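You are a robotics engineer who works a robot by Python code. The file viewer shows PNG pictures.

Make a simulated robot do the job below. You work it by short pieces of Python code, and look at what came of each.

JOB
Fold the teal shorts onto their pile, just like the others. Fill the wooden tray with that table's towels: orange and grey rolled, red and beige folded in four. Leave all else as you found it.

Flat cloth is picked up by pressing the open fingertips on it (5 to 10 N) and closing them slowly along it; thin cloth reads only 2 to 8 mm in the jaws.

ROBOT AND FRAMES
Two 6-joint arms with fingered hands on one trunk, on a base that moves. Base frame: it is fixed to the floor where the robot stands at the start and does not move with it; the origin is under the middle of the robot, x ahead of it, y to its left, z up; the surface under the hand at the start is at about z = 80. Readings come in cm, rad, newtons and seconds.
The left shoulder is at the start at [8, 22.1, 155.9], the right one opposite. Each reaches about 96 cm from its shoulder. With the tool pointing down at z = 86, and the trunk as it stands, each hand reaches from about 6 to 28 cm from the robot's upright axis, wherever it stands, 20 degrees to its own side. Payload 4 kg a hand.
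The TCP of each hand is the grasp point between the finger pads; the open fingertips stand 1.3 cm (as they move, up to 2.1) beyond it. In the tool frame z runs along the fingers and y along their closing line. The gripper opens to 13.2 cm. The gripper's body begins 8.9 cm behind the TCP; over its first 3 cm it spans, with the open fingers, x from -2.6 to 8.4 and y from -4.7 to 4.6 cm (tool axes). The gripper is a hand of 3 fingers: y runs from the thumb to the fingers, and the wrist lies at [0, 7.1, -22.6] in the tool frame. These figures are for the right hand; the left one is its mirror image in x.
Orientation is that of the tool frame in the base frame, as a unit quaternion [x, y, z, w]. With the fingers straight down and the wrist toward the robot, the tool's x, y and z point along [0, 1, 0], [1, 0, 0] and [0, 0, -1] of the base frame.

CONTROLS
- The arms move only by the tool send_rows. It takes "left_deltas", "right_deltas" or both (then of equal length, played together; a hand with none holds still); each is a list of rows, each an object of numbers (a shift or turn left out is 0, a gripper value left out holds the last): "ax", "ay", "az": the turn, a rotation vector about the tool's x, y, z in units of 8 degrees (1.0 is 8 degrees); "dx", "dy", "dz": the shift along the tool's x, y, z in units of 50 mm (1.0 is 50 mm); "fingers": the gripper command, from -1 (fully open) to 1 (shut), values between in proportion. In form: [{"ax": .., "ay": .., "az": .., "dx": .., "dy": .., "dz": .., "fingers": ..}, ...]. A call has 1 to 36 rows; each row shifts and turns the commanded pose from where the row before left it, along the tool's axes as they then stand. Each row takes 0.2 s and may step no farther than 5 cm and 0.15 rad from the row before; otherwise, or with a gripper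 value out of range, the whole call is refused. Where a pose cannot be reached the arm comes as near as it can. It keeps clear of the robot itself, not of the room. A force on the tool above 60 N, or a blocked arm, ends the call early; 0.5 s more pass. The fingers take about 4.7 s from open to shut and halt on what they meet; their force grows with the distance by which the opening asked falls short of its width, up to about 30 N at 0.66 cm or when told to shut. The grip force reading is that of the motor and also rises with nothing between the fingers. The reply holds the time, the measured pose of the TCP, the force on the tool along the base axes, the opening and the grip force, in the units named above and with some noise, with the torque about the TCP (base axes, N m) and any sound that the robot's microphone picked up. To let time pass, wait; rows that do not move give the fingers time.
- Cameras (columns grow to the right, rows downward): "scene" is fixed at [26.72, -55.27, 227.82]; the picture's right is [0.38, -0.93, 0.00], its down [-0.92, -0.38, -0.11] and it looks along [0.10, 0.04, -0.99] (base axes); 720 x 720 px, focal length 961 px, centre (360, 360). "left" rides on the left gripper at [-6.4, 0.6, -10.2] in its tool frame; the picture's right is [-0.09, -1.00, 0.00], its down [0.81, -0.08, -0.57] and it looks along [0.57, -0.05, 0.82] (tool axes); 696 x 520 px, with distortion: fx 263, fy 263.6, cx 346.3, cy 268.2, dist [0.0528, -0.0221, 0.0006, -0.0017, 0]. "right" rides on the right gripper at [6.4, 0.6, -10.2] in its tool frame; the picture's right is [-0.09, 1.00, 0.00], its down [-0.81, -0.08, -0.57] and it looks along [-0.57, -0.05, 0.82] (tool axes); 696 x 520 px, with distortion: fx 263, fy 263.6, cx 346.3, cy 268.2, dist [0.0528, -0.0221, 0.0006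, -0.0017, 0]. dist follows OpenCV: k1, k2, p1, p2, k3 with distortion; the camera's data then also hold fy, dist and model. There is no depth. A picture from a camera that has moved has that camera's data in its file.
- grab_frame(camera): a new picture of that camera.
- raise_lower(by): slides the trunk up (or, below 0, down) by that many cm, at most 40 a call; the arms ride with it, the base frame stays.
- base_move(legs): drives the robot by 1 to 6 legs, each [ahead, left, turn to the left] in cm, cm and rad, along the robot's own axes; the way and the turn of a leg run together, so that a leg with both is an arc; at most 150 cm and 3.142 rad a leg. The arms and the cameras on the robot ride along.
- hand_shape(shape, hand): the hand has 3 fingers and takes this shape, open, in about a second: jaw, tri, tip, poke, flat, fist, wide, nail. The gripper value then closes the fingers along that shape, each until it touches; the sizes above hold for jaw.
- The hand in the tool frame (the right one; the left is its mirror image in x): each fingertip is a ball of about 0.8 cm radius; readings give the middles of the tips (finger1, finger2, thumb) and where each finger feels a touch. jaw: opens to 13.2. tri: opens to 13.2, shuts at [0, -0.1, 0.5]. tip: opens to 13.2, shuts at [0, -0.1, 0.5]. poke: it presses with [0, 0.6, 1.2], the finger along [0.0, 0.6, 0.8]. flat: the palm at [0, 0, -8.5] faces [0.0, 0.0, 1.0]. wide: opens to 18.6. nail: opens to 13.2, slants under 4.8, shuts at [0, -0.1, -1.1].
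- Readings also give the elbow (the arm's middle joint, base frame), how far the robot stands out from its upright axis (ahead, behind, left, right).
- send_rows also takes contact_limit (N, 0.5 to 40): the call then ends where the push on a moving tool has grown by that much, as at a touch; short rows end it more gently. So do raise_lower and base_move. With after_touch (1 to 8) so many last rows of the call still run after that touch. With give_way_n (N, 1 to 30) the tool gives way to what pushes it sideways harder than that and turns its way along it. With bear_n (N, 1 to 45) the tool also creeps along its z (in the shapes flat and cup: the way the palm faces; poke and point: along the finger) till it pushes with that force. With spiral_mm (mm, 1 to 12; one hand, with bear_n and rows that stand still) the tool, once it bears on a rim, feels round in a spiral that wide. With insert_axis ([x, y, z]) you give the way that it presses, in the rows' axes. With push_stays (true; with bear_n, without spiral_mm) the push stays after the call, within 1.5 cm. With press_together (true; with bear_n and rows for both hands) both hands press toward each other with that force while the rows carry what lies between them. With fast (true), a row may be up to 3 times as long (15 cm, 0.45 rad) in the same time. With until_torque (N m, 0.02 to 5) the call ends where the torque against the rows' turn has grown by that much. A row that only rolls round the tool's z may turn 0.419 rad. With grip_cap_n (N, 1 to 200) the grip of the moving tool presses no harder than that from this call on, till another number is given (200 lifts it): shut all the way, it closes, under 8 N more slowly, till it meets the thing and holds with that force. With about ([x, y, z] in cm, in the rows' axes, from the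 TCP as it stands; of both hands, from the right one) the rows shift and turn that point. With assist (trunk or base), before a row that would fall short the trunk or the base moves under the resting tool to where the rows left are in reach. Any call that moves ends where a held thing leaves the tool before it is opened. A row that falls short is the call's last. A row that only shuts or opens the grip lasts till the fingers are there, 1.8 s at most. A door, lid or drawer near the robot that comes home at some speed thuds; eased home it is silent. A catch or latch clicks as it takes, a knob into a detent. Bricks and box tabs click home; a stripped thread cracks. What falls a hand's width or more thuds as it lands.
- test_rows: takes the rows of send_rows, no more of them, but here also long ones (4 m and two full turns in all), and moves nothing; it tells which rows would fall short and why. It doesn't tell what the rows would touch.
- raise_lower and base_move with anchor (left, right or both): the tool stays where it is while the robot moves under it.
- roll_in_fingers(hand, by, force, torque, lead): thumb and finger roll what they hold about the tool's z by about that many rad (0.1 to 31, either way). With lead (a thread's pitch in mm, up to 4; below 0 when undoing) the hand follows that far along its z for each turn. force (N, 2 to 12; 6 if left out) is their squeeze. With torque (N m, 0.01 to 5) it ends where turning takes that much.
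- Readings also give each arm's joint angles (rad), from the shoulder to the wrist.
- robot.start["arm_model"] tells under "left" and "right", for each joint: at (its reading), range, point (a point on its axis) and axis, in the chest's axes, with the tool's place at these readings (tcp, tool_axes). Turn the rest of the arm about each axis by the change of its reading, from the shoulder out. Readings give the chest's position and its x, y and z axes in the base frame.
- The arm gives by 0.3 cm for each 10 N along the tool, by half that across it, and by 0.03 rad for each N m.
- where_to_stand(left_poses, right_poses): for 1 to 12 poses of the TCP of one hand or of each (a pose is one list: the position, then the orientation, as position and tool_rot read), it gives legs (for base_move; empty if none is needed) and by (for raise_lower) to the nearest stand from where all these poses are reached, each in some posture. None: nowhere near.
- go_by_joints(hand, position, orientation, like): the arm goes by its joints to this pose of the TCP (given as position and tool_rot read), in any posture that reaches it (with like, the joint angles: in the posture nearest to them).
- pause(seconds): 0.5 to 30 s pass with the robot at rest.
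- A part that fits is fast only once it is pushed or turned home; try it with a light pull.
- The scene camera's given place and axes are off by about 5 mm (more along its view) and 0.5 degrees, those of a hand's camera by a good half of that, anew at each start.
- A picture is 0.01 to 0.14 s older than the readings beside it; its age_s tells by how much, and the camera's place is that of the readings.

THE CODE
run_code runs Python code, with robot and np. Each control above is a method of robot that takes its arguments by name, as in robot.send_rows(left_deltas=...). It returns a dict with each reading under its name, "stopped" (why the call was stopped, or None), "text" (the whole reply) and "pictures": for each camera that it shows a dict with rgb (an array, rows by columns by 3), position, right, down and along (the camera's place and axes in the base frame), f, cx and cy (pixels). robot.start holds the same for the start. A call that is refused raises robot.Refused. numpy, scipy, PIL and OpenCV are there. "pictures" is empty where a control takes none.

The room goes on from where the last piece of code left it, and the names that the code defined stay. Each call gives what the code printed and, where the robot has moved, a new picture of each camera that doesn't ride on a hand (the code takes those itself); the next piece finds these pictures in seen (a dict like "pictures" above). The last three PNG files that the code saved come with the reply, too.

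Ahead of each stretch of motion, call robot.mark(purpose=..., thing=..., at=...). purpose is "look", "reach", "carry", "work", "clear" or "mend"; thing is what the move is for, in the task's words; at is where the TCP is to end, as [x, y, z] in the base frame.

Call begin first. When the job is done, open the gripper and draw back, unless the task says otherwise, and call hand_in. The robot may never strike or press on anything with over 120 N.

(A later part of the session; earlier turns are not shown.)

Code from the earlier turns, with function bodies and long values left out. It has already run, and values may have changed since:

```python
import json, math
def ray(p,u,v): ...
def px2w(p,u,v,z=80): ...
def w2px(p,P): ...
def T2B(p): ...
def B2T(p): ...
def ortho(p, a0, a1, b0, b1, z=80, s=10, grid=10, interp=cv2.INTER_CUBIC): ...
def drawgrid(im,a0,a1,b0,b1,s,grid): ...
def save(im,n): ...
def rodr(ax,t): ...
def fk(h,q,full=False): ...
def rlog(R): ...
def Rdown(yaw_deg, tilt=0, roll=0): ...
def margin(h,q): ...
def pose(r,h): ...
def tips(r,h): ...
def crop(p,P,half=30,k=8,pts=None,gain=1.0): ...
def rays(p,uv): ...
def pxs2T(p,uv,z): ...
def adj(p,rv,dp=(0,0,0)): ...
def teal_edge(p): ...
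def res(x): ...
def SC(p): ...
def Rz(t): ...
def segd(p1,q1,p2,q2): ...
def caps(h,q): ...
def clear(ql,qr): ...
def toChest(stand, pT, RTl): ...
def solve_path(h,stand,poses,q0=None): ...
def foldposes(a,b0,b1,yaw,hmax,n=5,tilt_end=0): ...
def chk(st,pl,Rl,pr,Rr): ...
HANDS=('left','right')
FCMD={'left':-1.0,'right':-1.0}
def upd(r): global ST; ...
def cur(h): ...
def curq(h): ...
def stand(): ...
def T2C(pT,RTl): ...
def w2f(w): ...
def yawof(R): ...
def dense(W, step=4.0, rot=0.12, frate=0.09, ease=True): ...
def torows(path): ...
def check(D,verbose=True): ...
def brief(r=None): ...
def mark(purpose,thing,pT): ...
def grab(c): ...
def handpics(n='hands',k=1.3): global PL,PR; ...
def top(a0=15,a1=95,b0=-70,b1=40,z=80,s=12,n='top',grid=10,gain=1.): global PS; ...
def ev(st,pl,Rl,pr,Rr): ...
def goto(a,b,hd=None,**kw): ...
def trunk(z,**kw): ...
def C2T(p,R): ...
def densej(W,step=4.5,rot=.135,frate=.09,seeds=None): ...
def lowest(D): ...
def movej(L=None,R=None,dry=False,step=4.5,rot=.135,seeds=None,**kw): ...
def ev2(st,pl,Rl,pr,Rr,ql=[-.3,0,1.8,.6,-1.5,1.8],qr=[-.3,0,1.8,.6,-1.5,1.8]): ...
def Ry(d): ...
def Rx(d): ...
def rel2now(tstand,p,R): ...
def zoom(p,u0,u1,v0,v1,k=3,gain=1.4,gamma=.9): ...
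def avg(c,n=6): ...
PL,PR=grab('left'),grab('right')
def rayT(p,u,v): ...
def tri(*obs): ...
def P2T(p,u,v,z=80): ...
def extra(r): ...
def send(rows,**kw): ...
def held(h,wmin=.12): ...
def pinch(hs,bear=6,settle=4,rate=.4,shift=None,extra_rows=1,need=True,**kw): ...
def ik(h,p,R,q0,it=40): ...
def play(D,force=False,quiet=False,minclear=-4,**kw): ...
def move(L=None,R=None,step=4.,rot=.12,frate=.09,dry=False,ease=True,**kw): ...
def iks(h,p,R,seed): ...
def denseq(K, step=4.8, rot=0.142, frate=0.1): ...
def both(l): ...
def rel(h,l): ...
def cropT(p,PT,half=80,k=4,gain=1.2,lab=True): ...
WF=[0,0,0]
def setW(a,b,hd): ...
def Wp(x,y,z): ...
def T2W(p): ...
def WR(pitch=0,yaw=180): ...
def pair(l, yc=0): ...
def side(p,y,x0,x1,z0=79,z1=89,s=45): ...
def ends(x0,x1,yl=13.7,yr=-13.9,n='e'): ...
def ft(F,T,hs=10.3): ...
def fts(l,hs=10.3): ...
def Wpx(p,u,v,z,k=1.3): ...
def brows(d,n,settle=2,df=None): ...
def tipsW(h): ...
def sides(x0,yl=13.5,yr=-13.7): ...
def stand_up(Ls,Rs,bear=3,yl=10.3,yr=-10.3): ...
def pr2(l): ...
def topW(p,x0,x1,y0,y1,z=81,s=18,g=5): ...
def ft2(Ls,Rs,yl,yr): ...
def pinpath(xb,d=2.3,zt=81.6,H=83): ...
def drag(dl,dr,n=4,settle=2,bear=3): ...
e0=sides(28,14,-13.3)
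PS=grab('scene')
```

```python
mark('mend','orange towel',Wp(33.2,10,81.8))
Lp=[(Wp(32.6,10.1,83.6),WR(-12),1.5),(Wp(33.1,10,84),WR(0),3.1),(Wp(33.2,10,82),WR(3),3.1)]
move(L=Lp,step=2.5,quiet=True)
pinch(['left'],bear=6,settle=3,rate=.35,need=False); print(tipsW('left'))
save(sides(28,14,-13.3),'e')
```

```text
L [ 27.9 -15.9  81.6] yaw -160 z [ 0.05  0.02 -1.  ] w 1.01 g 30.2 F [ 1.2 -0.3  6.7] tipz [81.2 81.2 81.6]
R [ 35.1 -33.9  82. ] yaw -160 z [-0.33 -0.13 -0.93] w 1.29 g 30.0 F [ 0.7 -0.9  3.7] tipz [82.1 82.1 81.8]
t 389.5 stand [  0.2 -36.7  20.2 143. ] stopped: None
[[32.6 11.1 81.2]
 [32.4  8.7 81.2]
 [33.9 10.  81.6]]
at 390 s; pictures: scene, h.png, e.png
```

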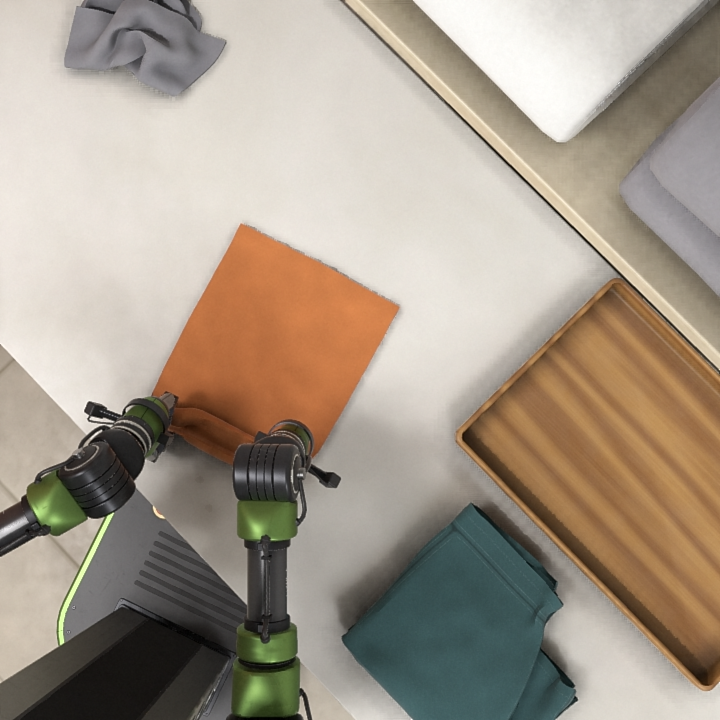

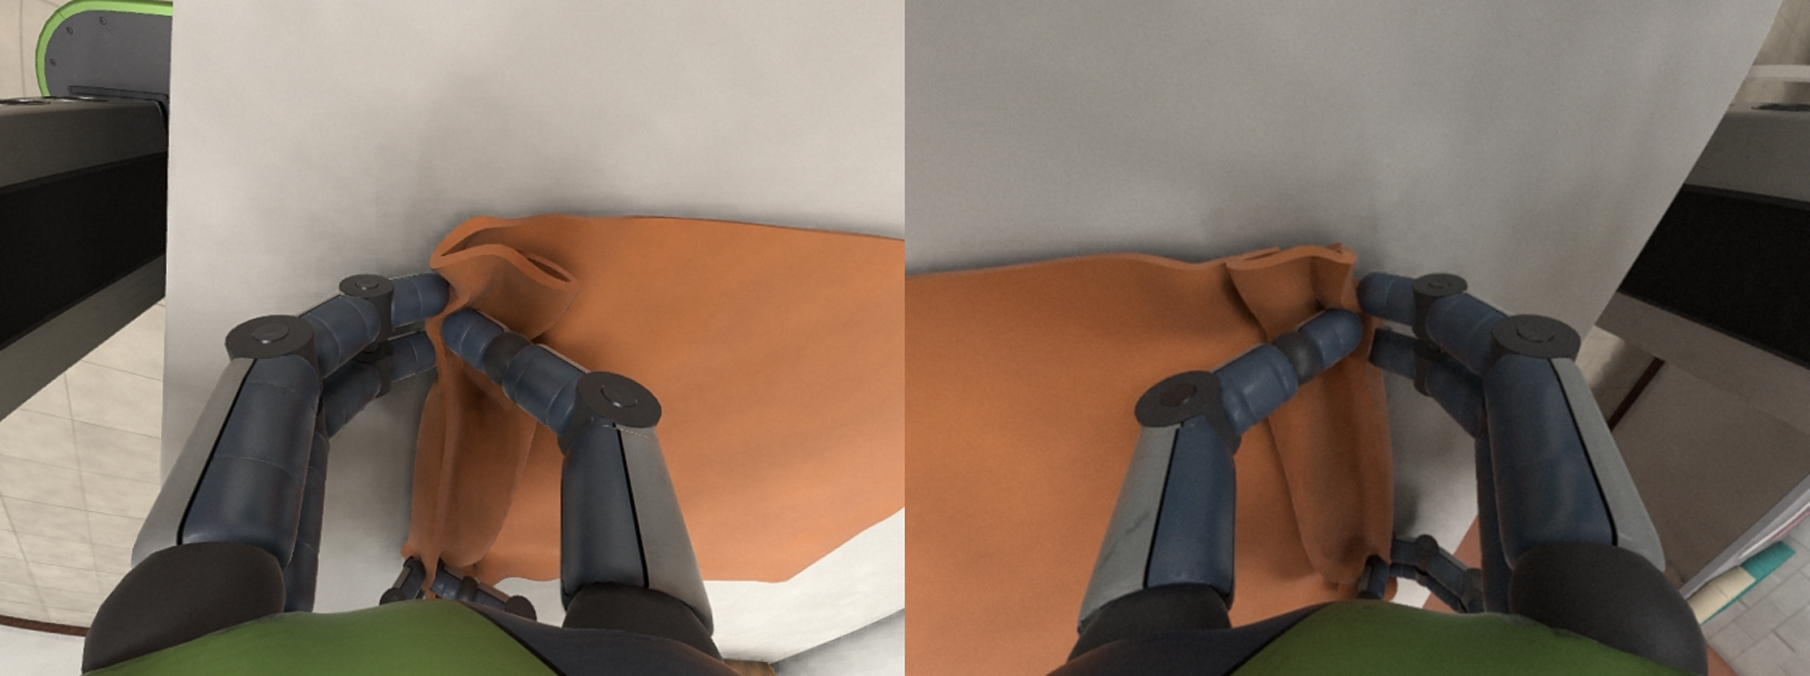

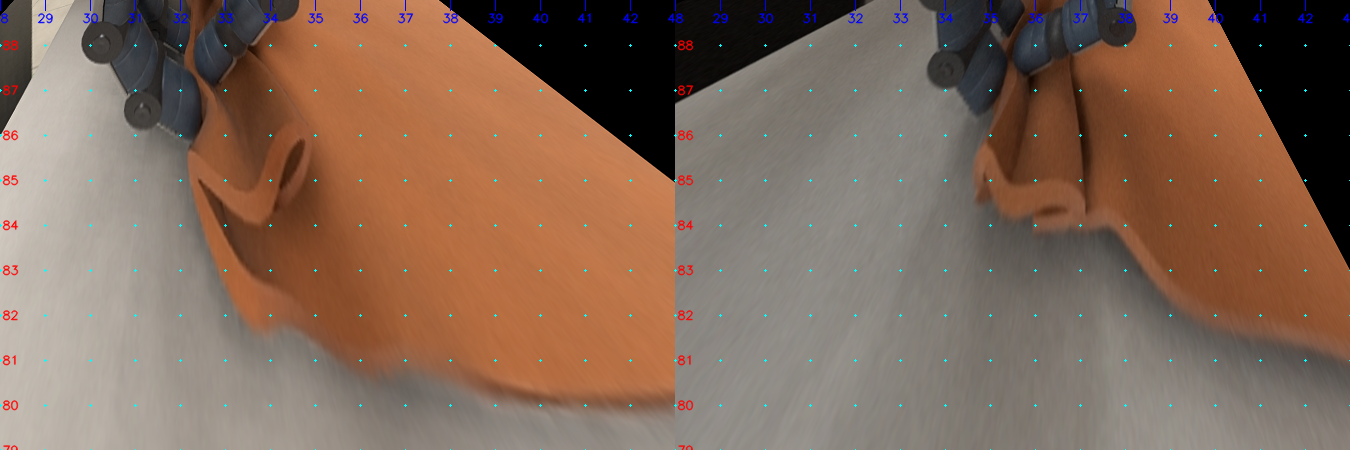

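```python
mark('work','orange towel',Wp(40.6,-9.6,83.5))
move(**pr2([(33.8,34,83.9,-25,10.1,-9.45),(36.8,36.7,85.6,-45,10.1,-9.55),(40.9,40.5,83.6,-60,10.0,-9.7)]),step=2.5)
e0=sides(33,13.8,-13.5); handpics('h0')
move(**pr2([(41.7,41.3,83.5,-50,10,-9.7,1.9),(42.5,42.1,83.6,-35,10,-9.7,3.6)]),quiet=True)
save(np.vstack([e0,sides(33,13.8,-13.5)]),'e')
```

```text
12 rows {'left': 'err 0.01@11 marg 0.11 jump 0.20 zlink 101 q [-0.24, 0.39, 1.03, 0.08, -1.76, -2.9]', 'right': 'err 0.01@5 marg 0.11 jump 0.19 zlink 101 q [-0.24, 0.37, 1.06, 0.09, -1.77, -2.9]'} clear 6.5@5
L [ 35.1 -13.2  83.3] yaw -159 z [-0.82 -0.3  -0.5 ] w 1.01 g 30.1 F [ 0.1 -1.4  1. ] tipz [83.9 83.8 82.8]
R [ 41.6 -31.9  83.4] yaw -159 z [-0.81 -0.3  -0.5 ] w 1.13 g 29.5 F [ 1.5 -1.2 -1. ] tipz [84.1 84.1 83. ]
t 392.7 stand [  0.2 -36.7  20.2 143. ] stopped: None
at 395 s; pictures: scene, h0.png, h.png, e.png
```

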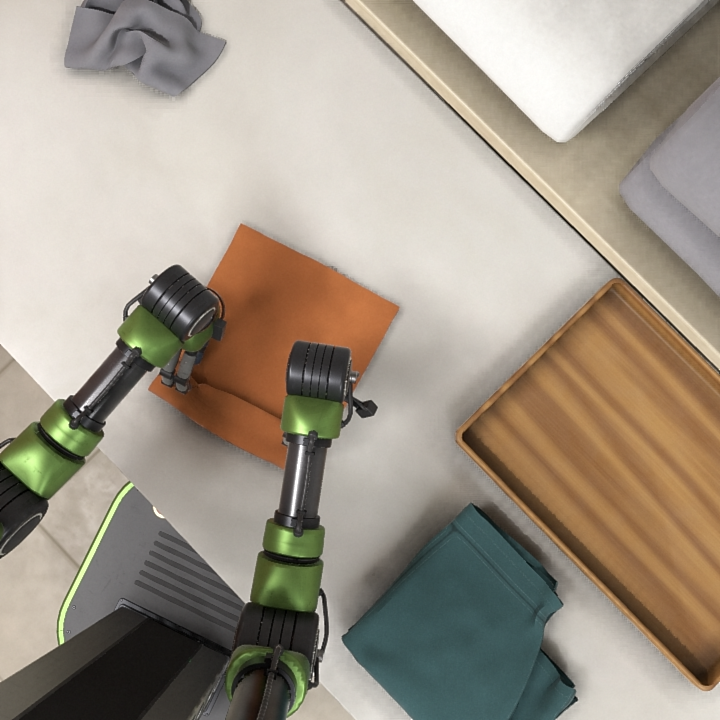

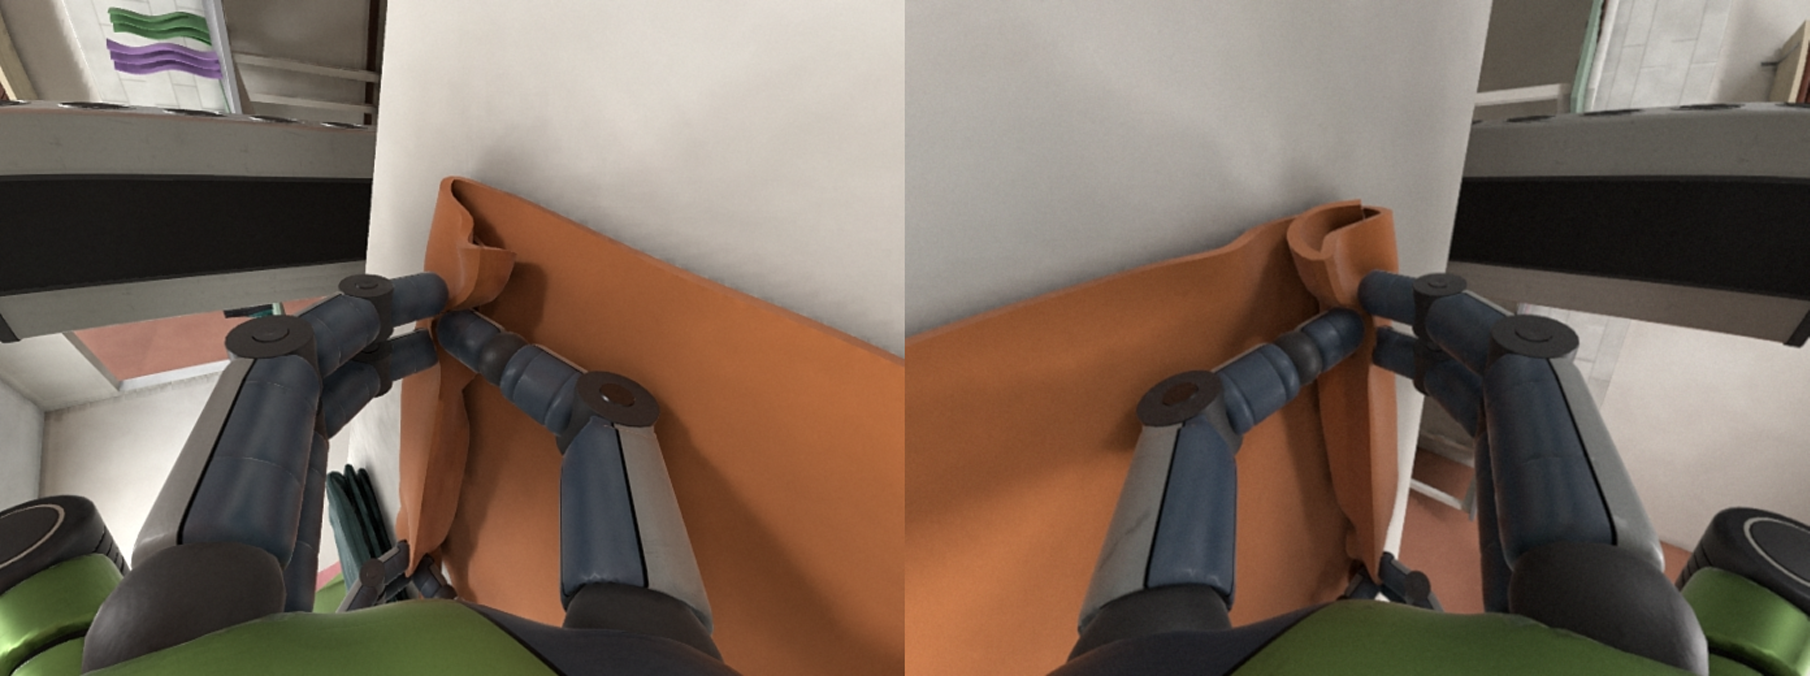

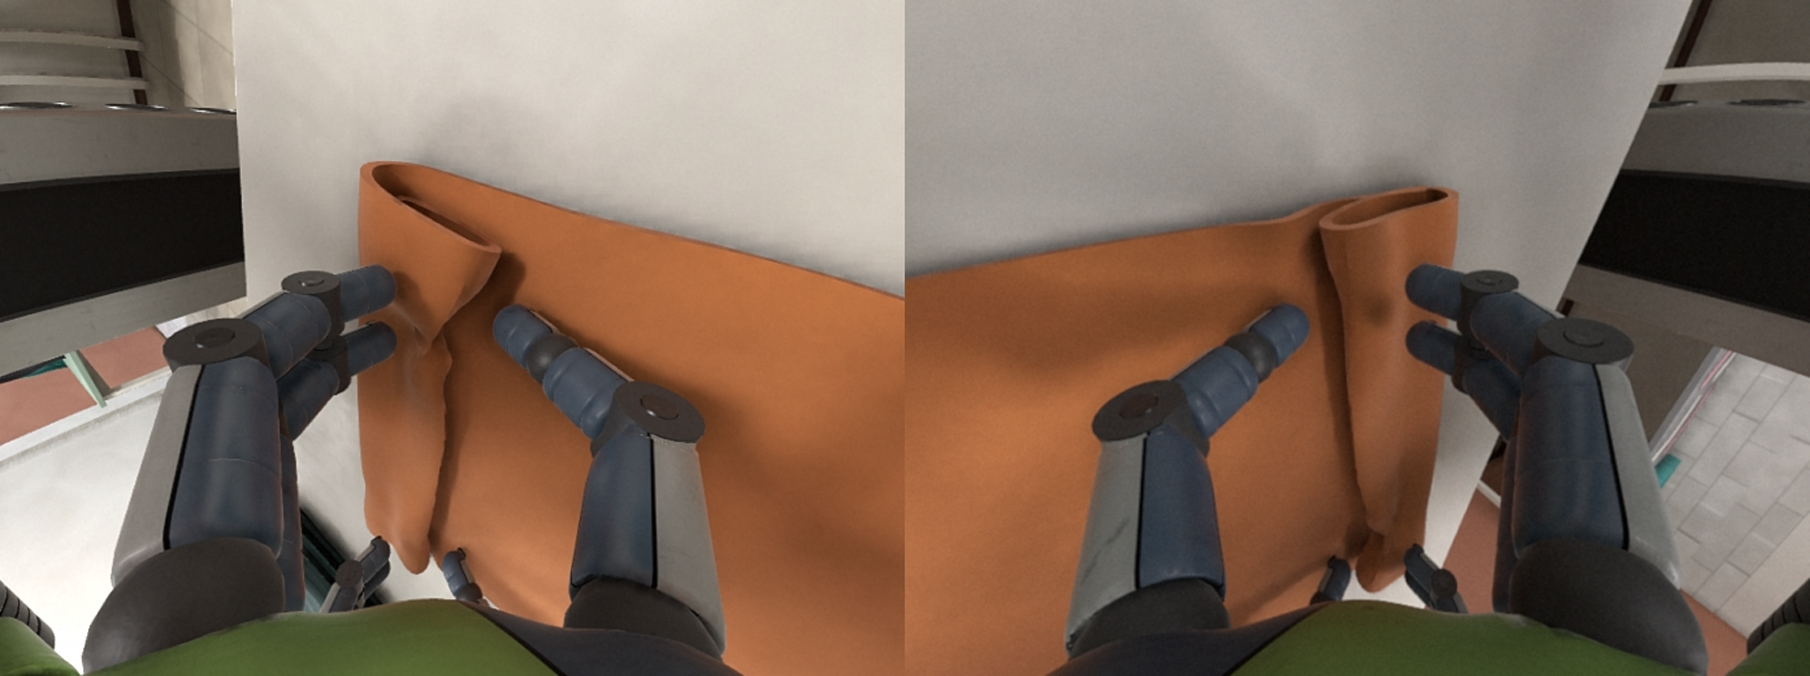

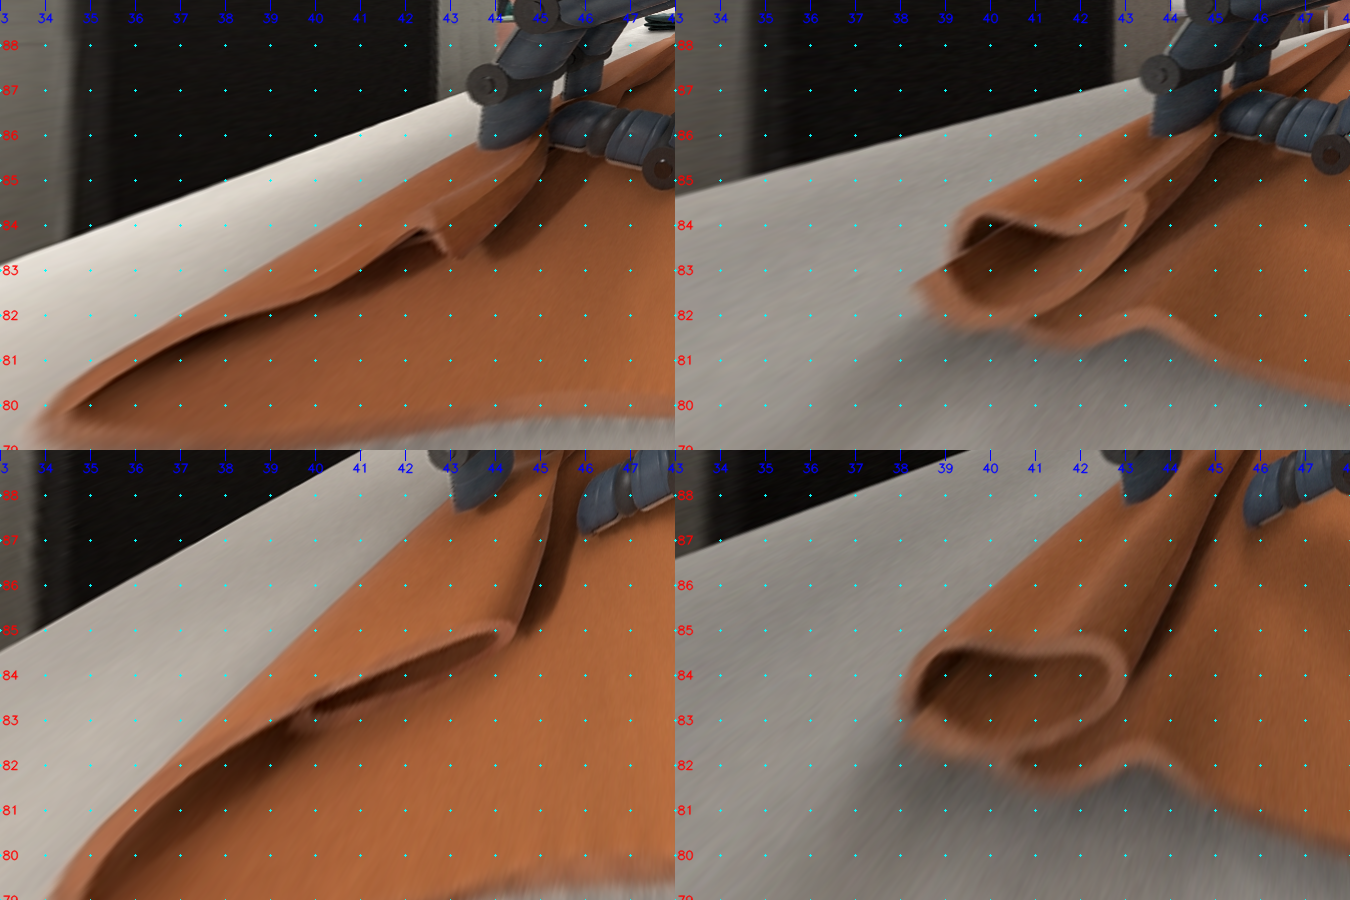

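```python
PS=grab('scene')
save(np.hstack([topW(p,28,70,-19,19,81,15) for p in (PS,PL,PR)]),'t')
save(np.hstack([zoom(PL,240,420,110,290,4.5),zoom(PR,280,460,110,290,4.5)]),'z')
```

```text
at 395 s; pictures: t.png, z.png
```

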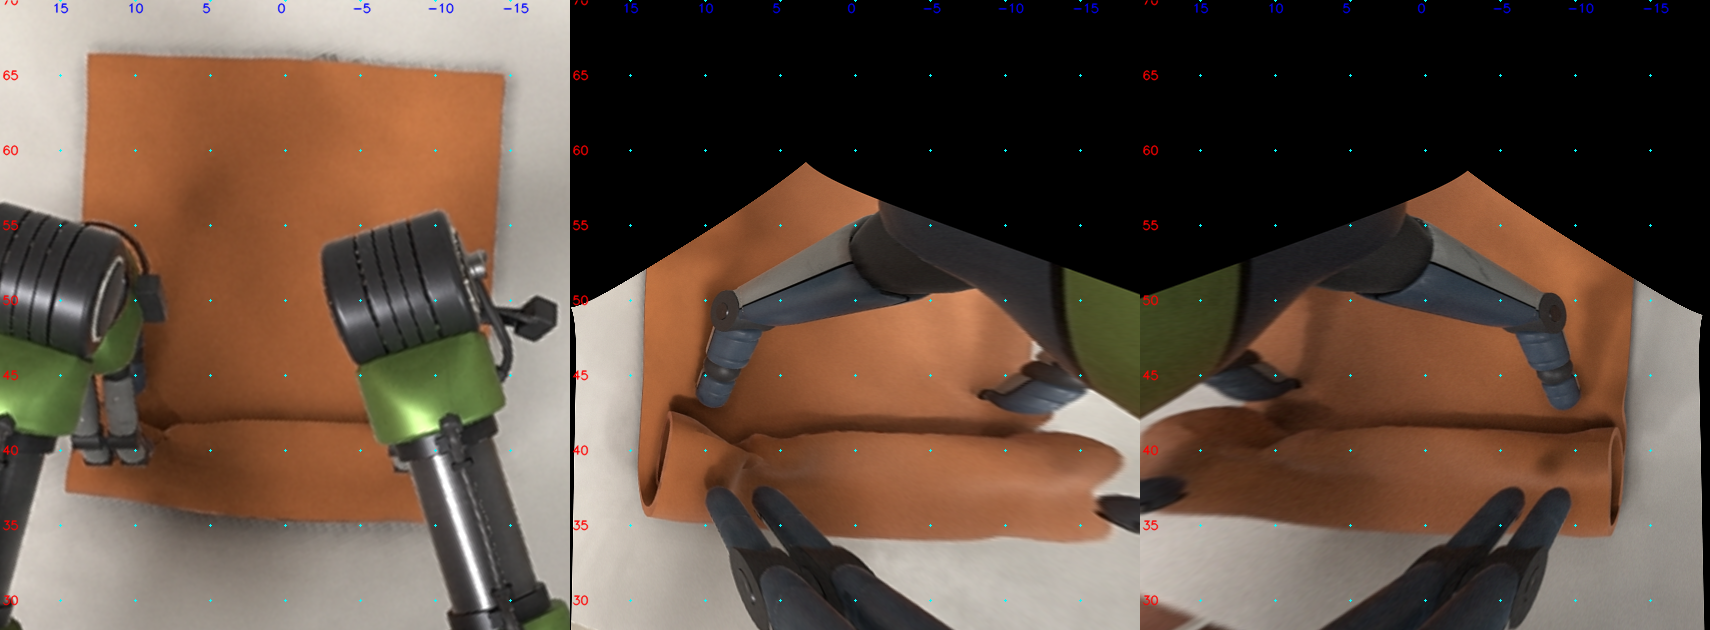

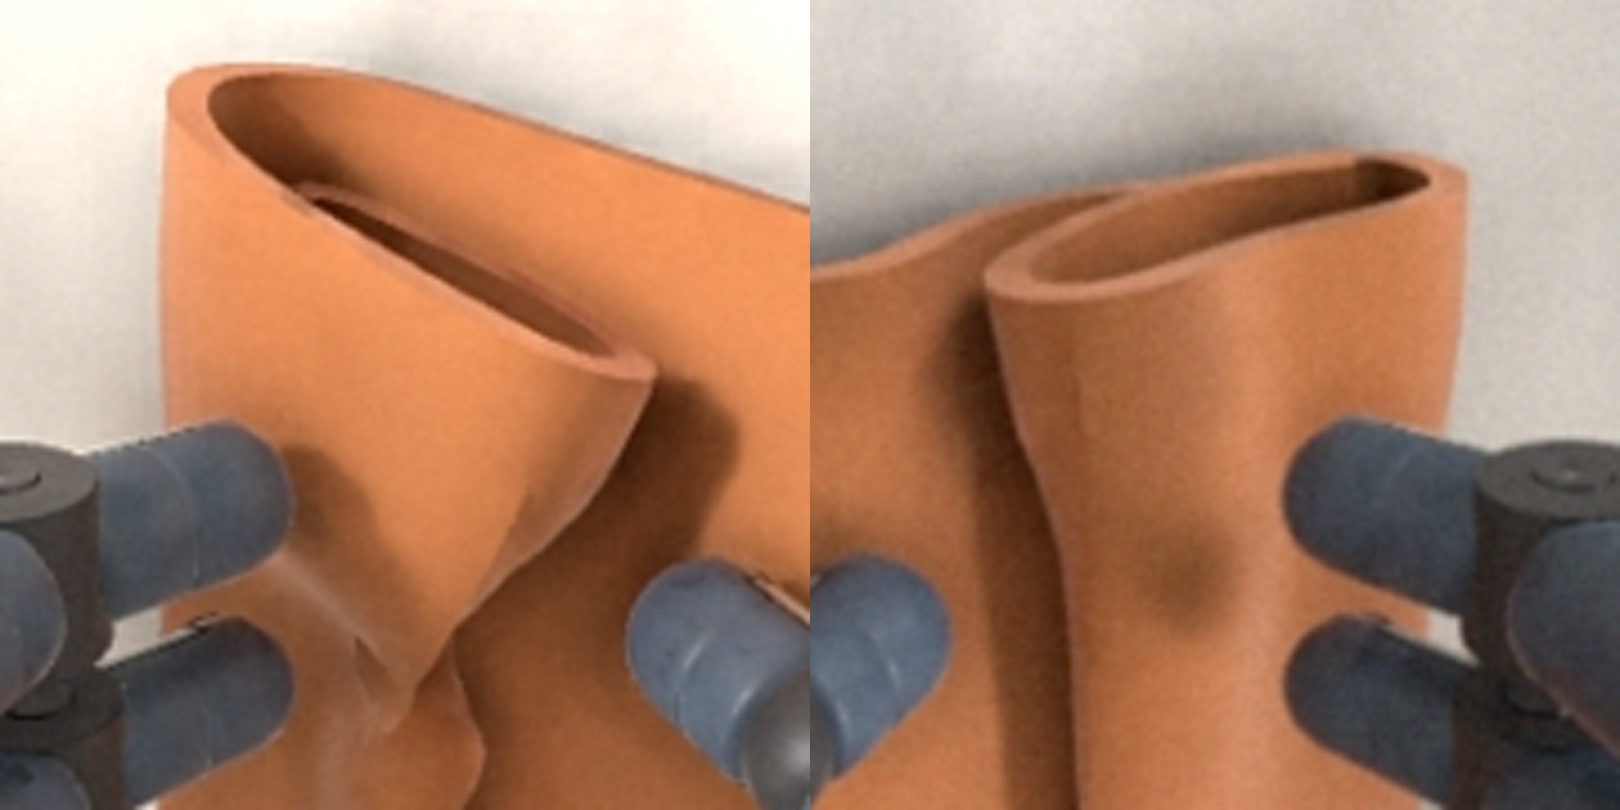

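```python
def farends(x0,yl=13.5,yr=-12.9): return np.hstack([side(PR,yl,x0,x0+15),side(PL,yr,x0,x0+15)])
save(farends(32),'e')
```

```text
at 395 s; pictures: e.png
```

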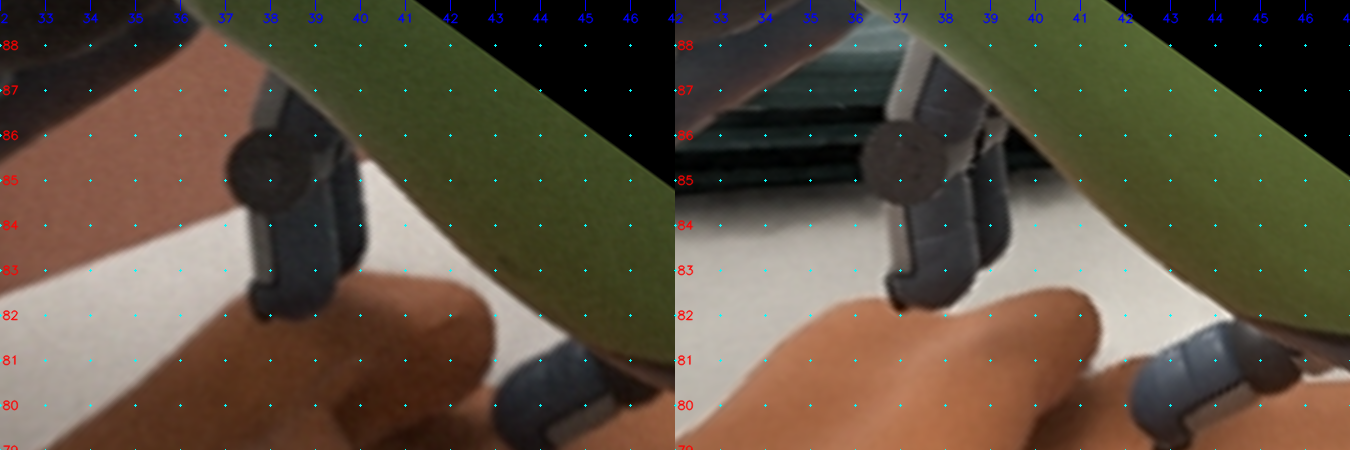

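```python
def fp(x,z,p=15,w=2.):
    a=math.radians(p); L=w+1.6
    return ((x,z),(x+L*math.cos(a),z+L*math.sin(a)))
mark('work','orange towel',Wp(43,-8.5,83.5))
move(**ft2([fp(38,85.8,-10,2.5),fp(36.6,84.4,10),fp(37.2,82.8)],[fp(37.2,85.8,-10,2.5),fp(35.6,84.4,10),fp(36.2,82.6)],9.6,-8.6),step=2.5,quiet=True)
e0=sides(33,14,-13); f0=farends(33)
move(**ft2([fp(42.2,82.8)],[fp(41.2,82.6)],9.6,-8.6),step=1.2)
e1=sides(33,14,-13); save(np.vstack([f0,farends(33)]),'e')
```

```text
7 rows {'left': 'err 0.00@1 marg 0.58 jump 0.03 zlink 104 q [-0.49, -0.3, 1.91, -0.57, -0.8, -2.42]', 'right': 'err 0.01@0 marg 0.57 jump 0.03 zlink 103 q [-0.53, -0.32, 1.92, -0.61, -0.81, -2.37]'} clear 5.2@0
L [ 38.  -12.6  83.7] yaw -160 z [ 0.24  0.09 -0.97] w 2.03 g 0.1 F [-0.8 -0.  -0.8] tipz [82.8 82.7 83.8]
R [ 43.4 -30.   83.5] yaw -160 z [ 0.24  0.09 -0.97] w 1.95 g 0.0 F [-1.7  0.8  1.6] tipz [82.4 82.4 83.7]
t 399.9 stand [  0.2 -36.7  20.2 143. ] stopped: None
at 400 s; pictures: scene, h.png, e.png
```

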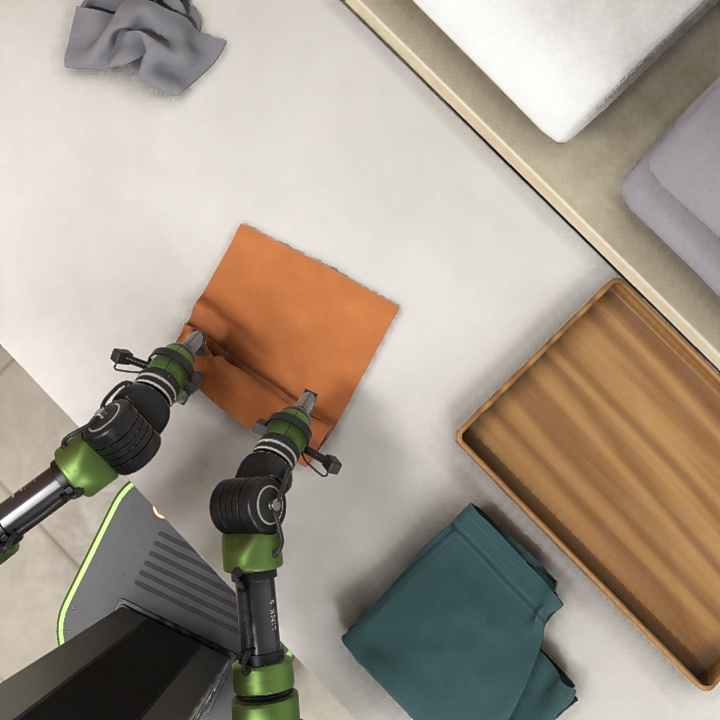

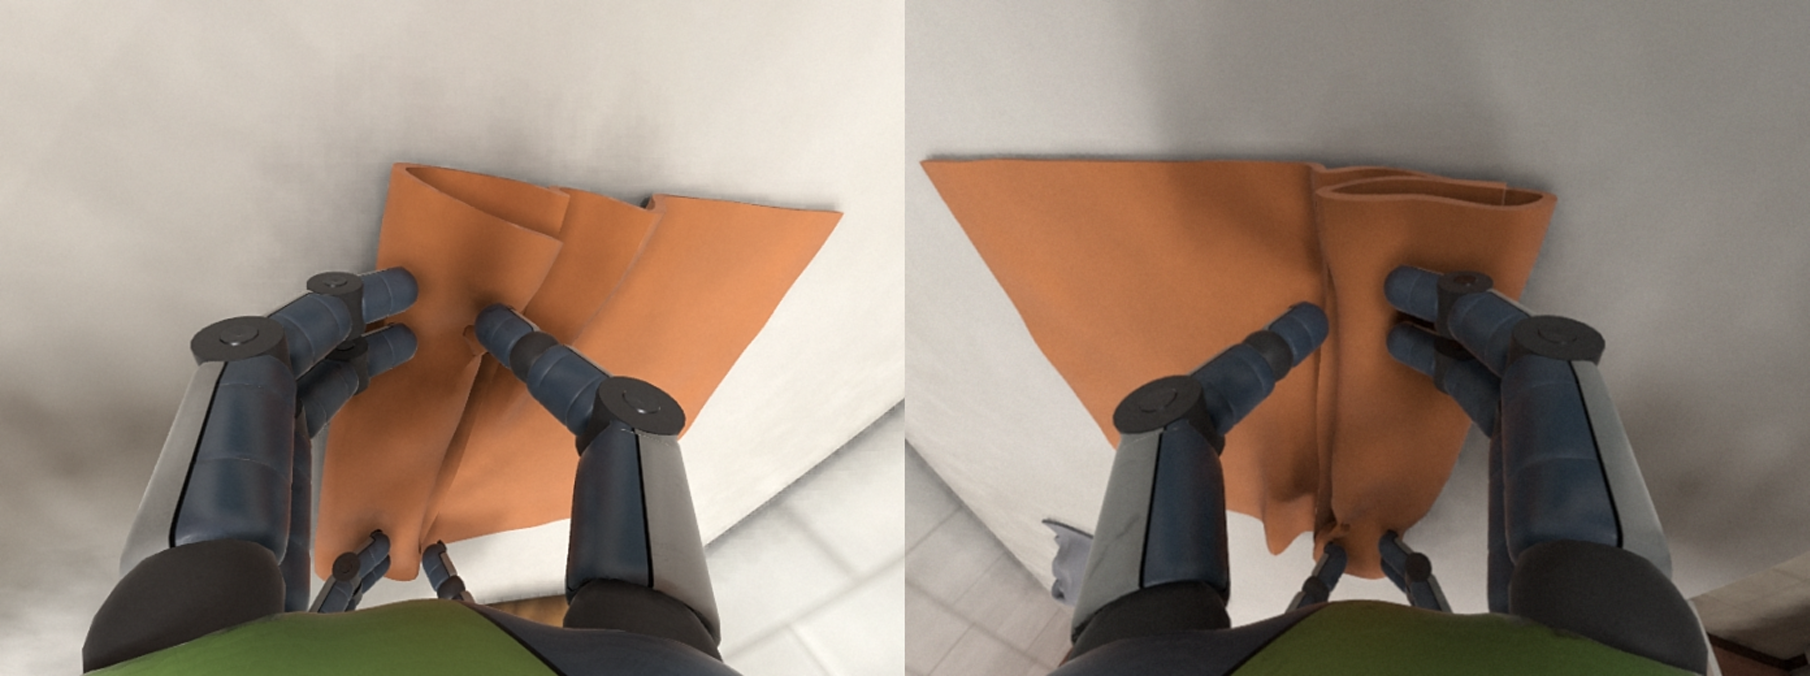

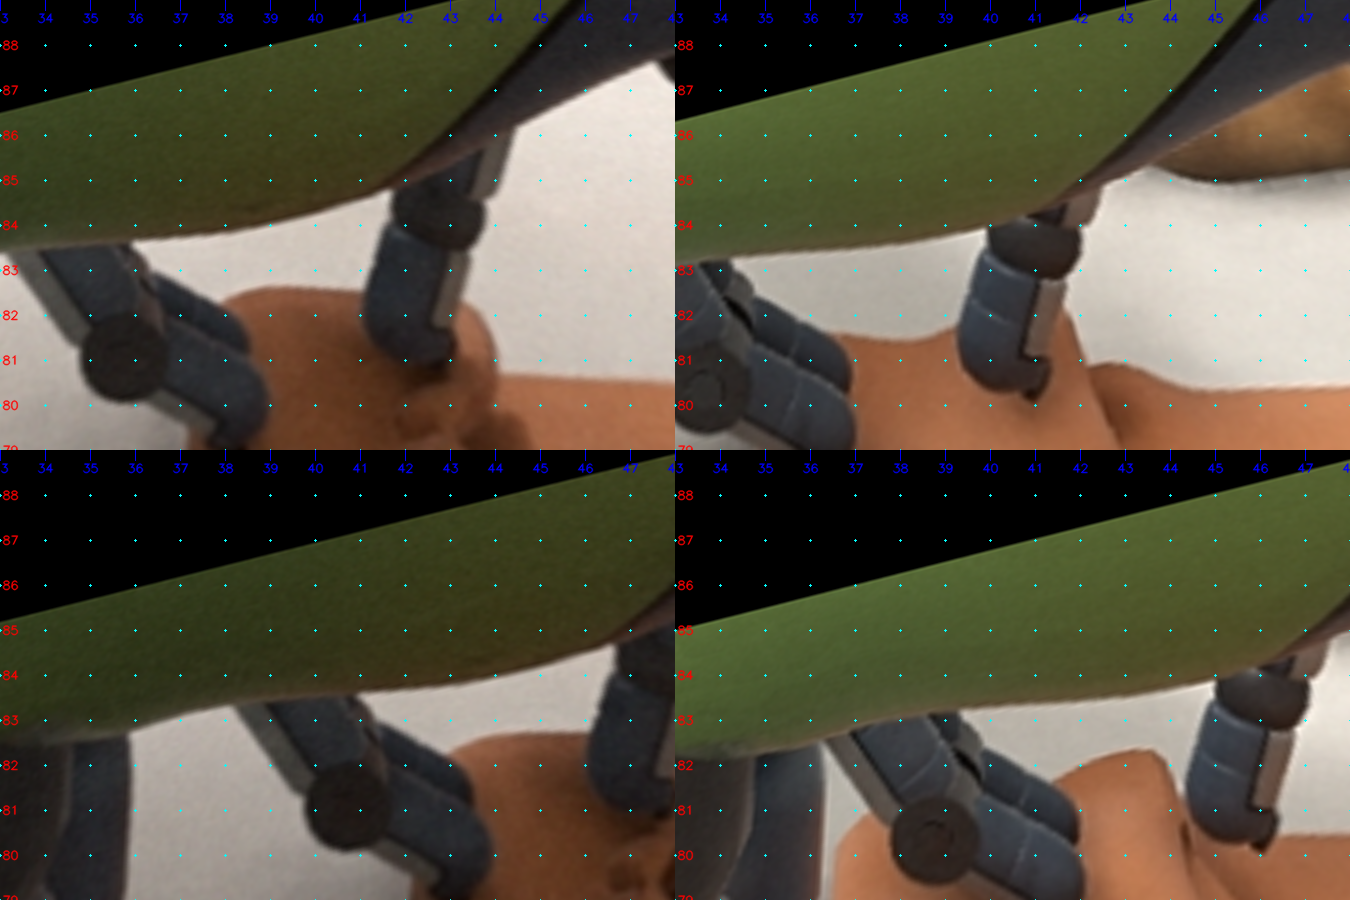

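```python
mark('mend','orange towel',Wp(38,-8.6,83))
move(**ft2([fp(42.1,82.3),fp(34.3,82.3)],[fp(41.1,82.0),fp(36.6,82.0)],9.6,-8.6),step=[.5,1.8])
handpics('h'); PS=grab('scene')
save(np.hstack([topW(p,26,68,-19,19,81,15) for p in (PS,PL,PR)]),'t')
```

```text
8 rows {'left': 'err 0.00@3 marg 0.55 jump 0.06 zlink 103 q [-0.68, -0.48, 2.02, -0.75, -0.86, -2.16]', 'right': 'err 0.00@0 marg 0.59 jump 0.04 zlink 103 q [-0.63, -0.42, 1.97, -0.71, -0.84, -2.22]'} clear 5.1@5
L [ 30.6 -15.3  83.1] yaw -160 z [ 0.24  0.09 -0.97] w 2.07 g 0.0 F [ 1.   0.2 -0.8] tipz [82.2 82.2 83.3]
R [ 39.1 -31.6  83. ] yaw -160 z [ 0.24  0.09 -0.97] w 2.11 g 0.1 F [-0.3  0.9  3.3] tipz [82.  82.  83.1]
t 402.1 stand [  0.2 -36.7  20.2 143. ] stopped: None
at 402 s; pictures: scene, h.png, t.png
```

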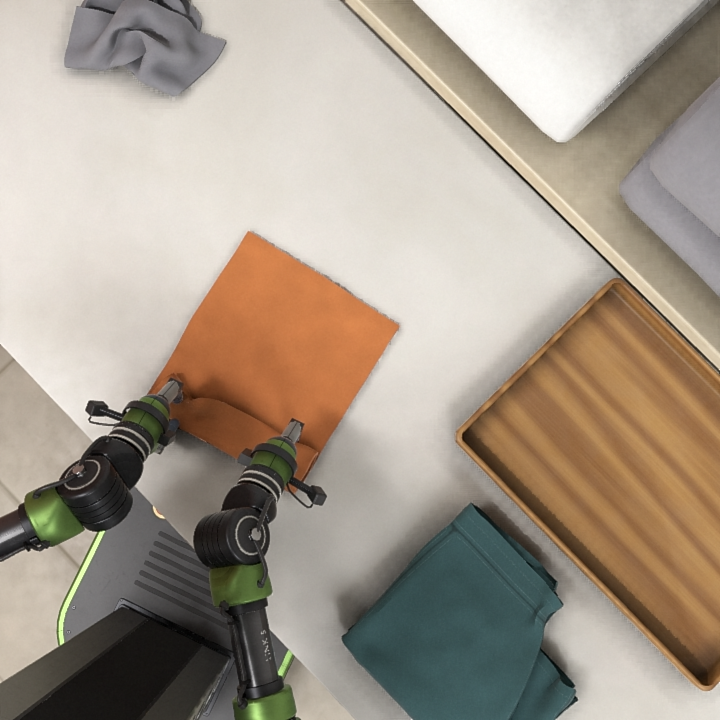

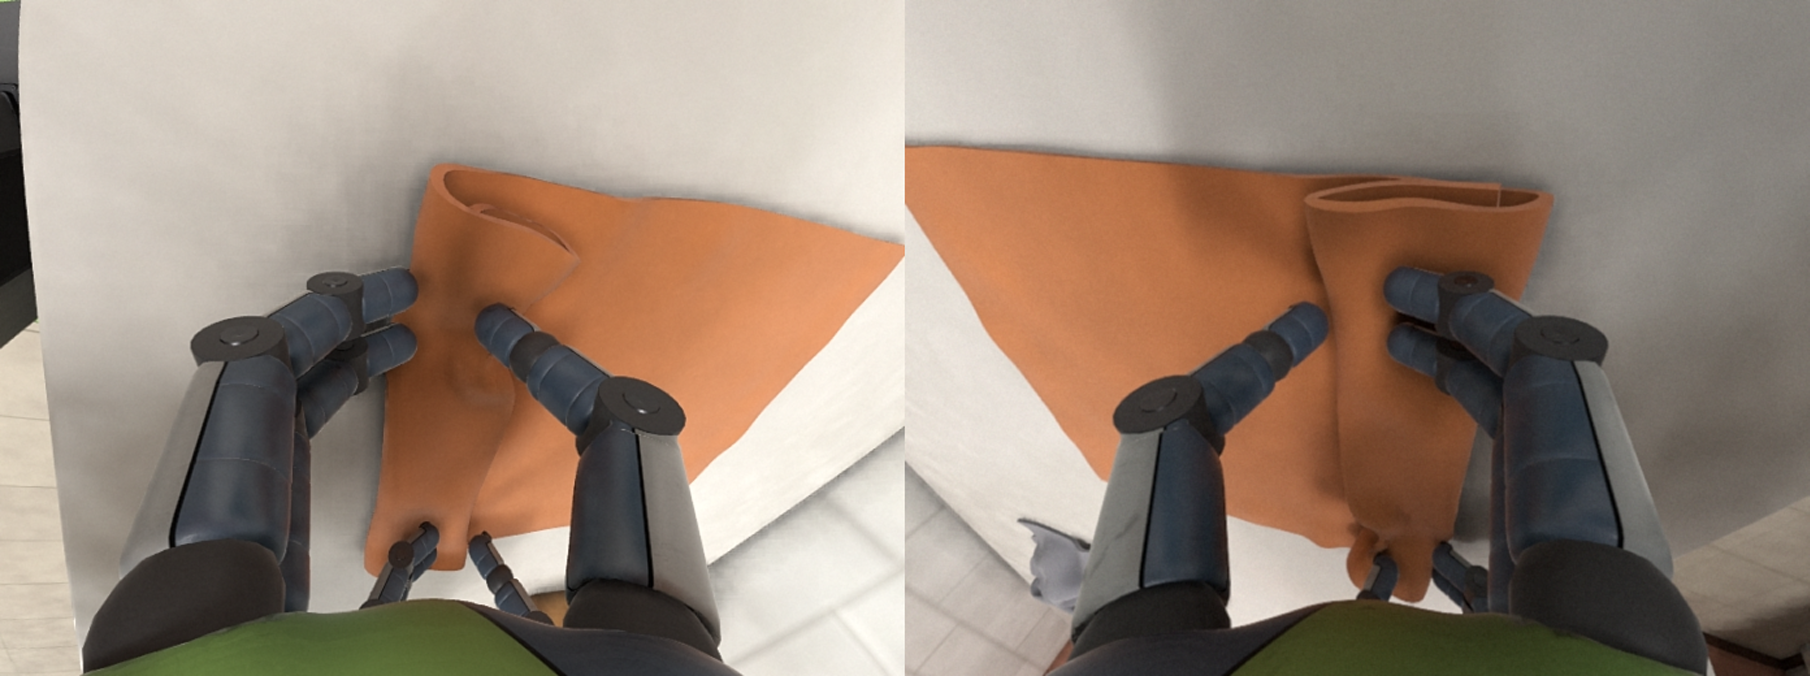

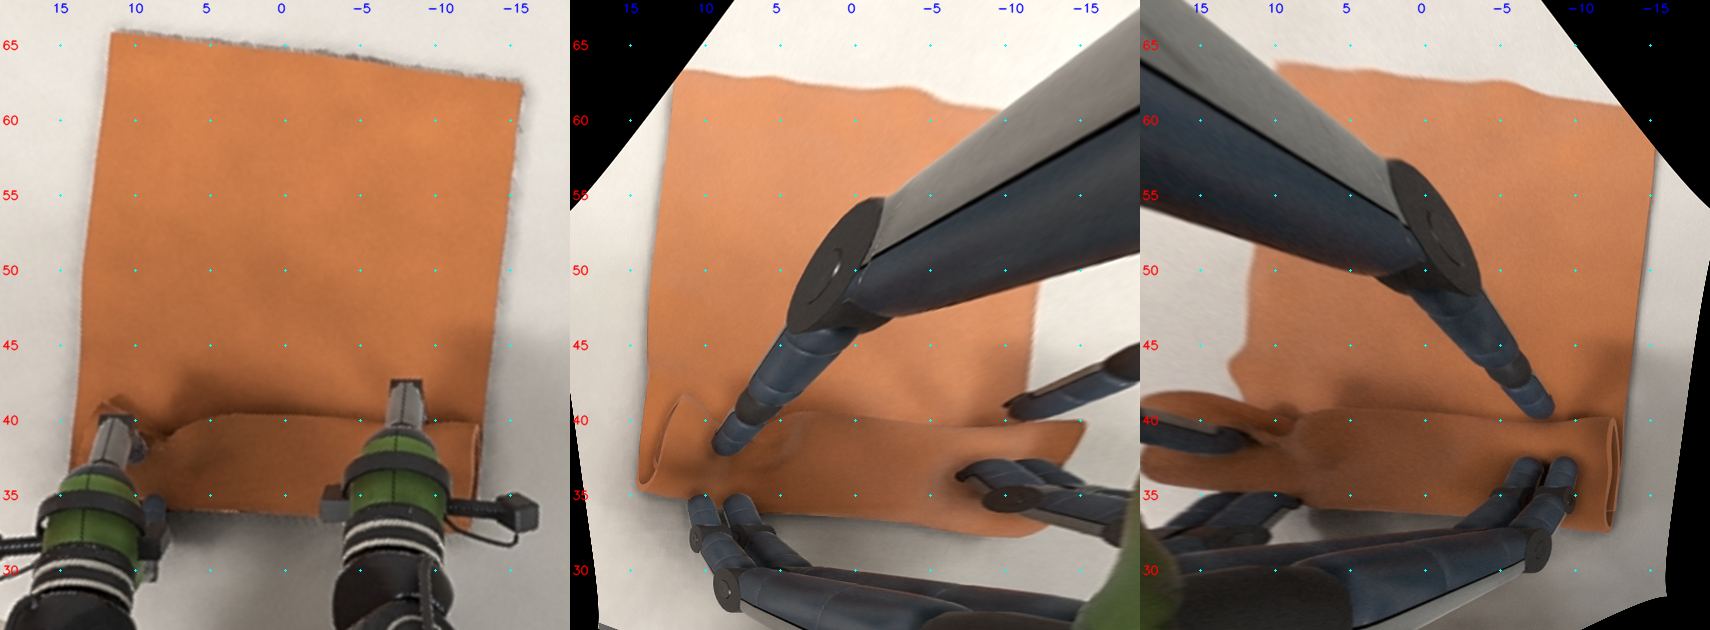

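```python
mark('work','orange towel',Wp(34.6,-9.2,81.8))
move(**ft2([((33.6,83.4),(39.5,85)),((33.2,83),(42.3,83.8)),((33.5,81.3),(42.4,81.4))],[((35,84.3),(41,85)),((31.9,83.6),(41.4,83.6)),((32.1,81.3),(41.4,81.4))],10.6,-9.2),step=2.5,quiet=True,frate=.1)
e0=sides(30,14,-12.9); print(tipsW('left'),tipsW('right'))
move(**ft2([((33.7,81.3),(39.0,81.4))],[((32.4,81.3),(37.9,81.4))],10.6,-9.2),step=1,frate=.06)
e1=sides(30,14,-12.9); print(tipsW('left'),tipsW('right')); save(np.vstack([e0,e1]),'e')
```

```text
[[33.4 11.7 81.3]
 [33.4  9.3 81.3]
 [42.6 10.6 81.5]] [[ 32.  -10.3  81.1]
 [ 32.1  -7.9  81.2]
 [ 41.5  -9.2  81.5]]
12 rows {'left': 'err 0.00@0 marg 0.42 jump 0.00 zlink 104 q [-0.5, -0.37, 1.98, -0.39, -1.0, -2.53]', 'right': 'err 0.00@0 marg 0.49 jump 0.01 zlink 104 q [-0.56, -0.38, 1.99, -0.42, -1.01, -2.46]'} clear 6.8@12
L [ 30.7 -14.3  81.8] yaw -160 z [ 0.02  0.   -1.  ] w 3.74 g 0.1 F [ 0.9  0.2 -0.5] tipz [81.3 81.3 81.5]
R [ 36.4 -33.2  81.8] yaw -160 z [ 0.02  0.01 -1.  ] w 3.82 g 0.1 F [-0.1  0.8  0.9] tipz [81.  81.1 81.4]
t 408.7 stand [  0.2 -36.7  20.2 143. ] stopped: None
[[33.8 11.7 81.3]
 [33.8  9.4 81.3]
 [39.2 10.6 81.5]] [[ 32.3 -10.4  81. ]
 [ 32.4  -7.9  81.1]
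 [ 38.   -9.1  81.4]]
at 409 s; pictures: scene, h.png, e.png
```

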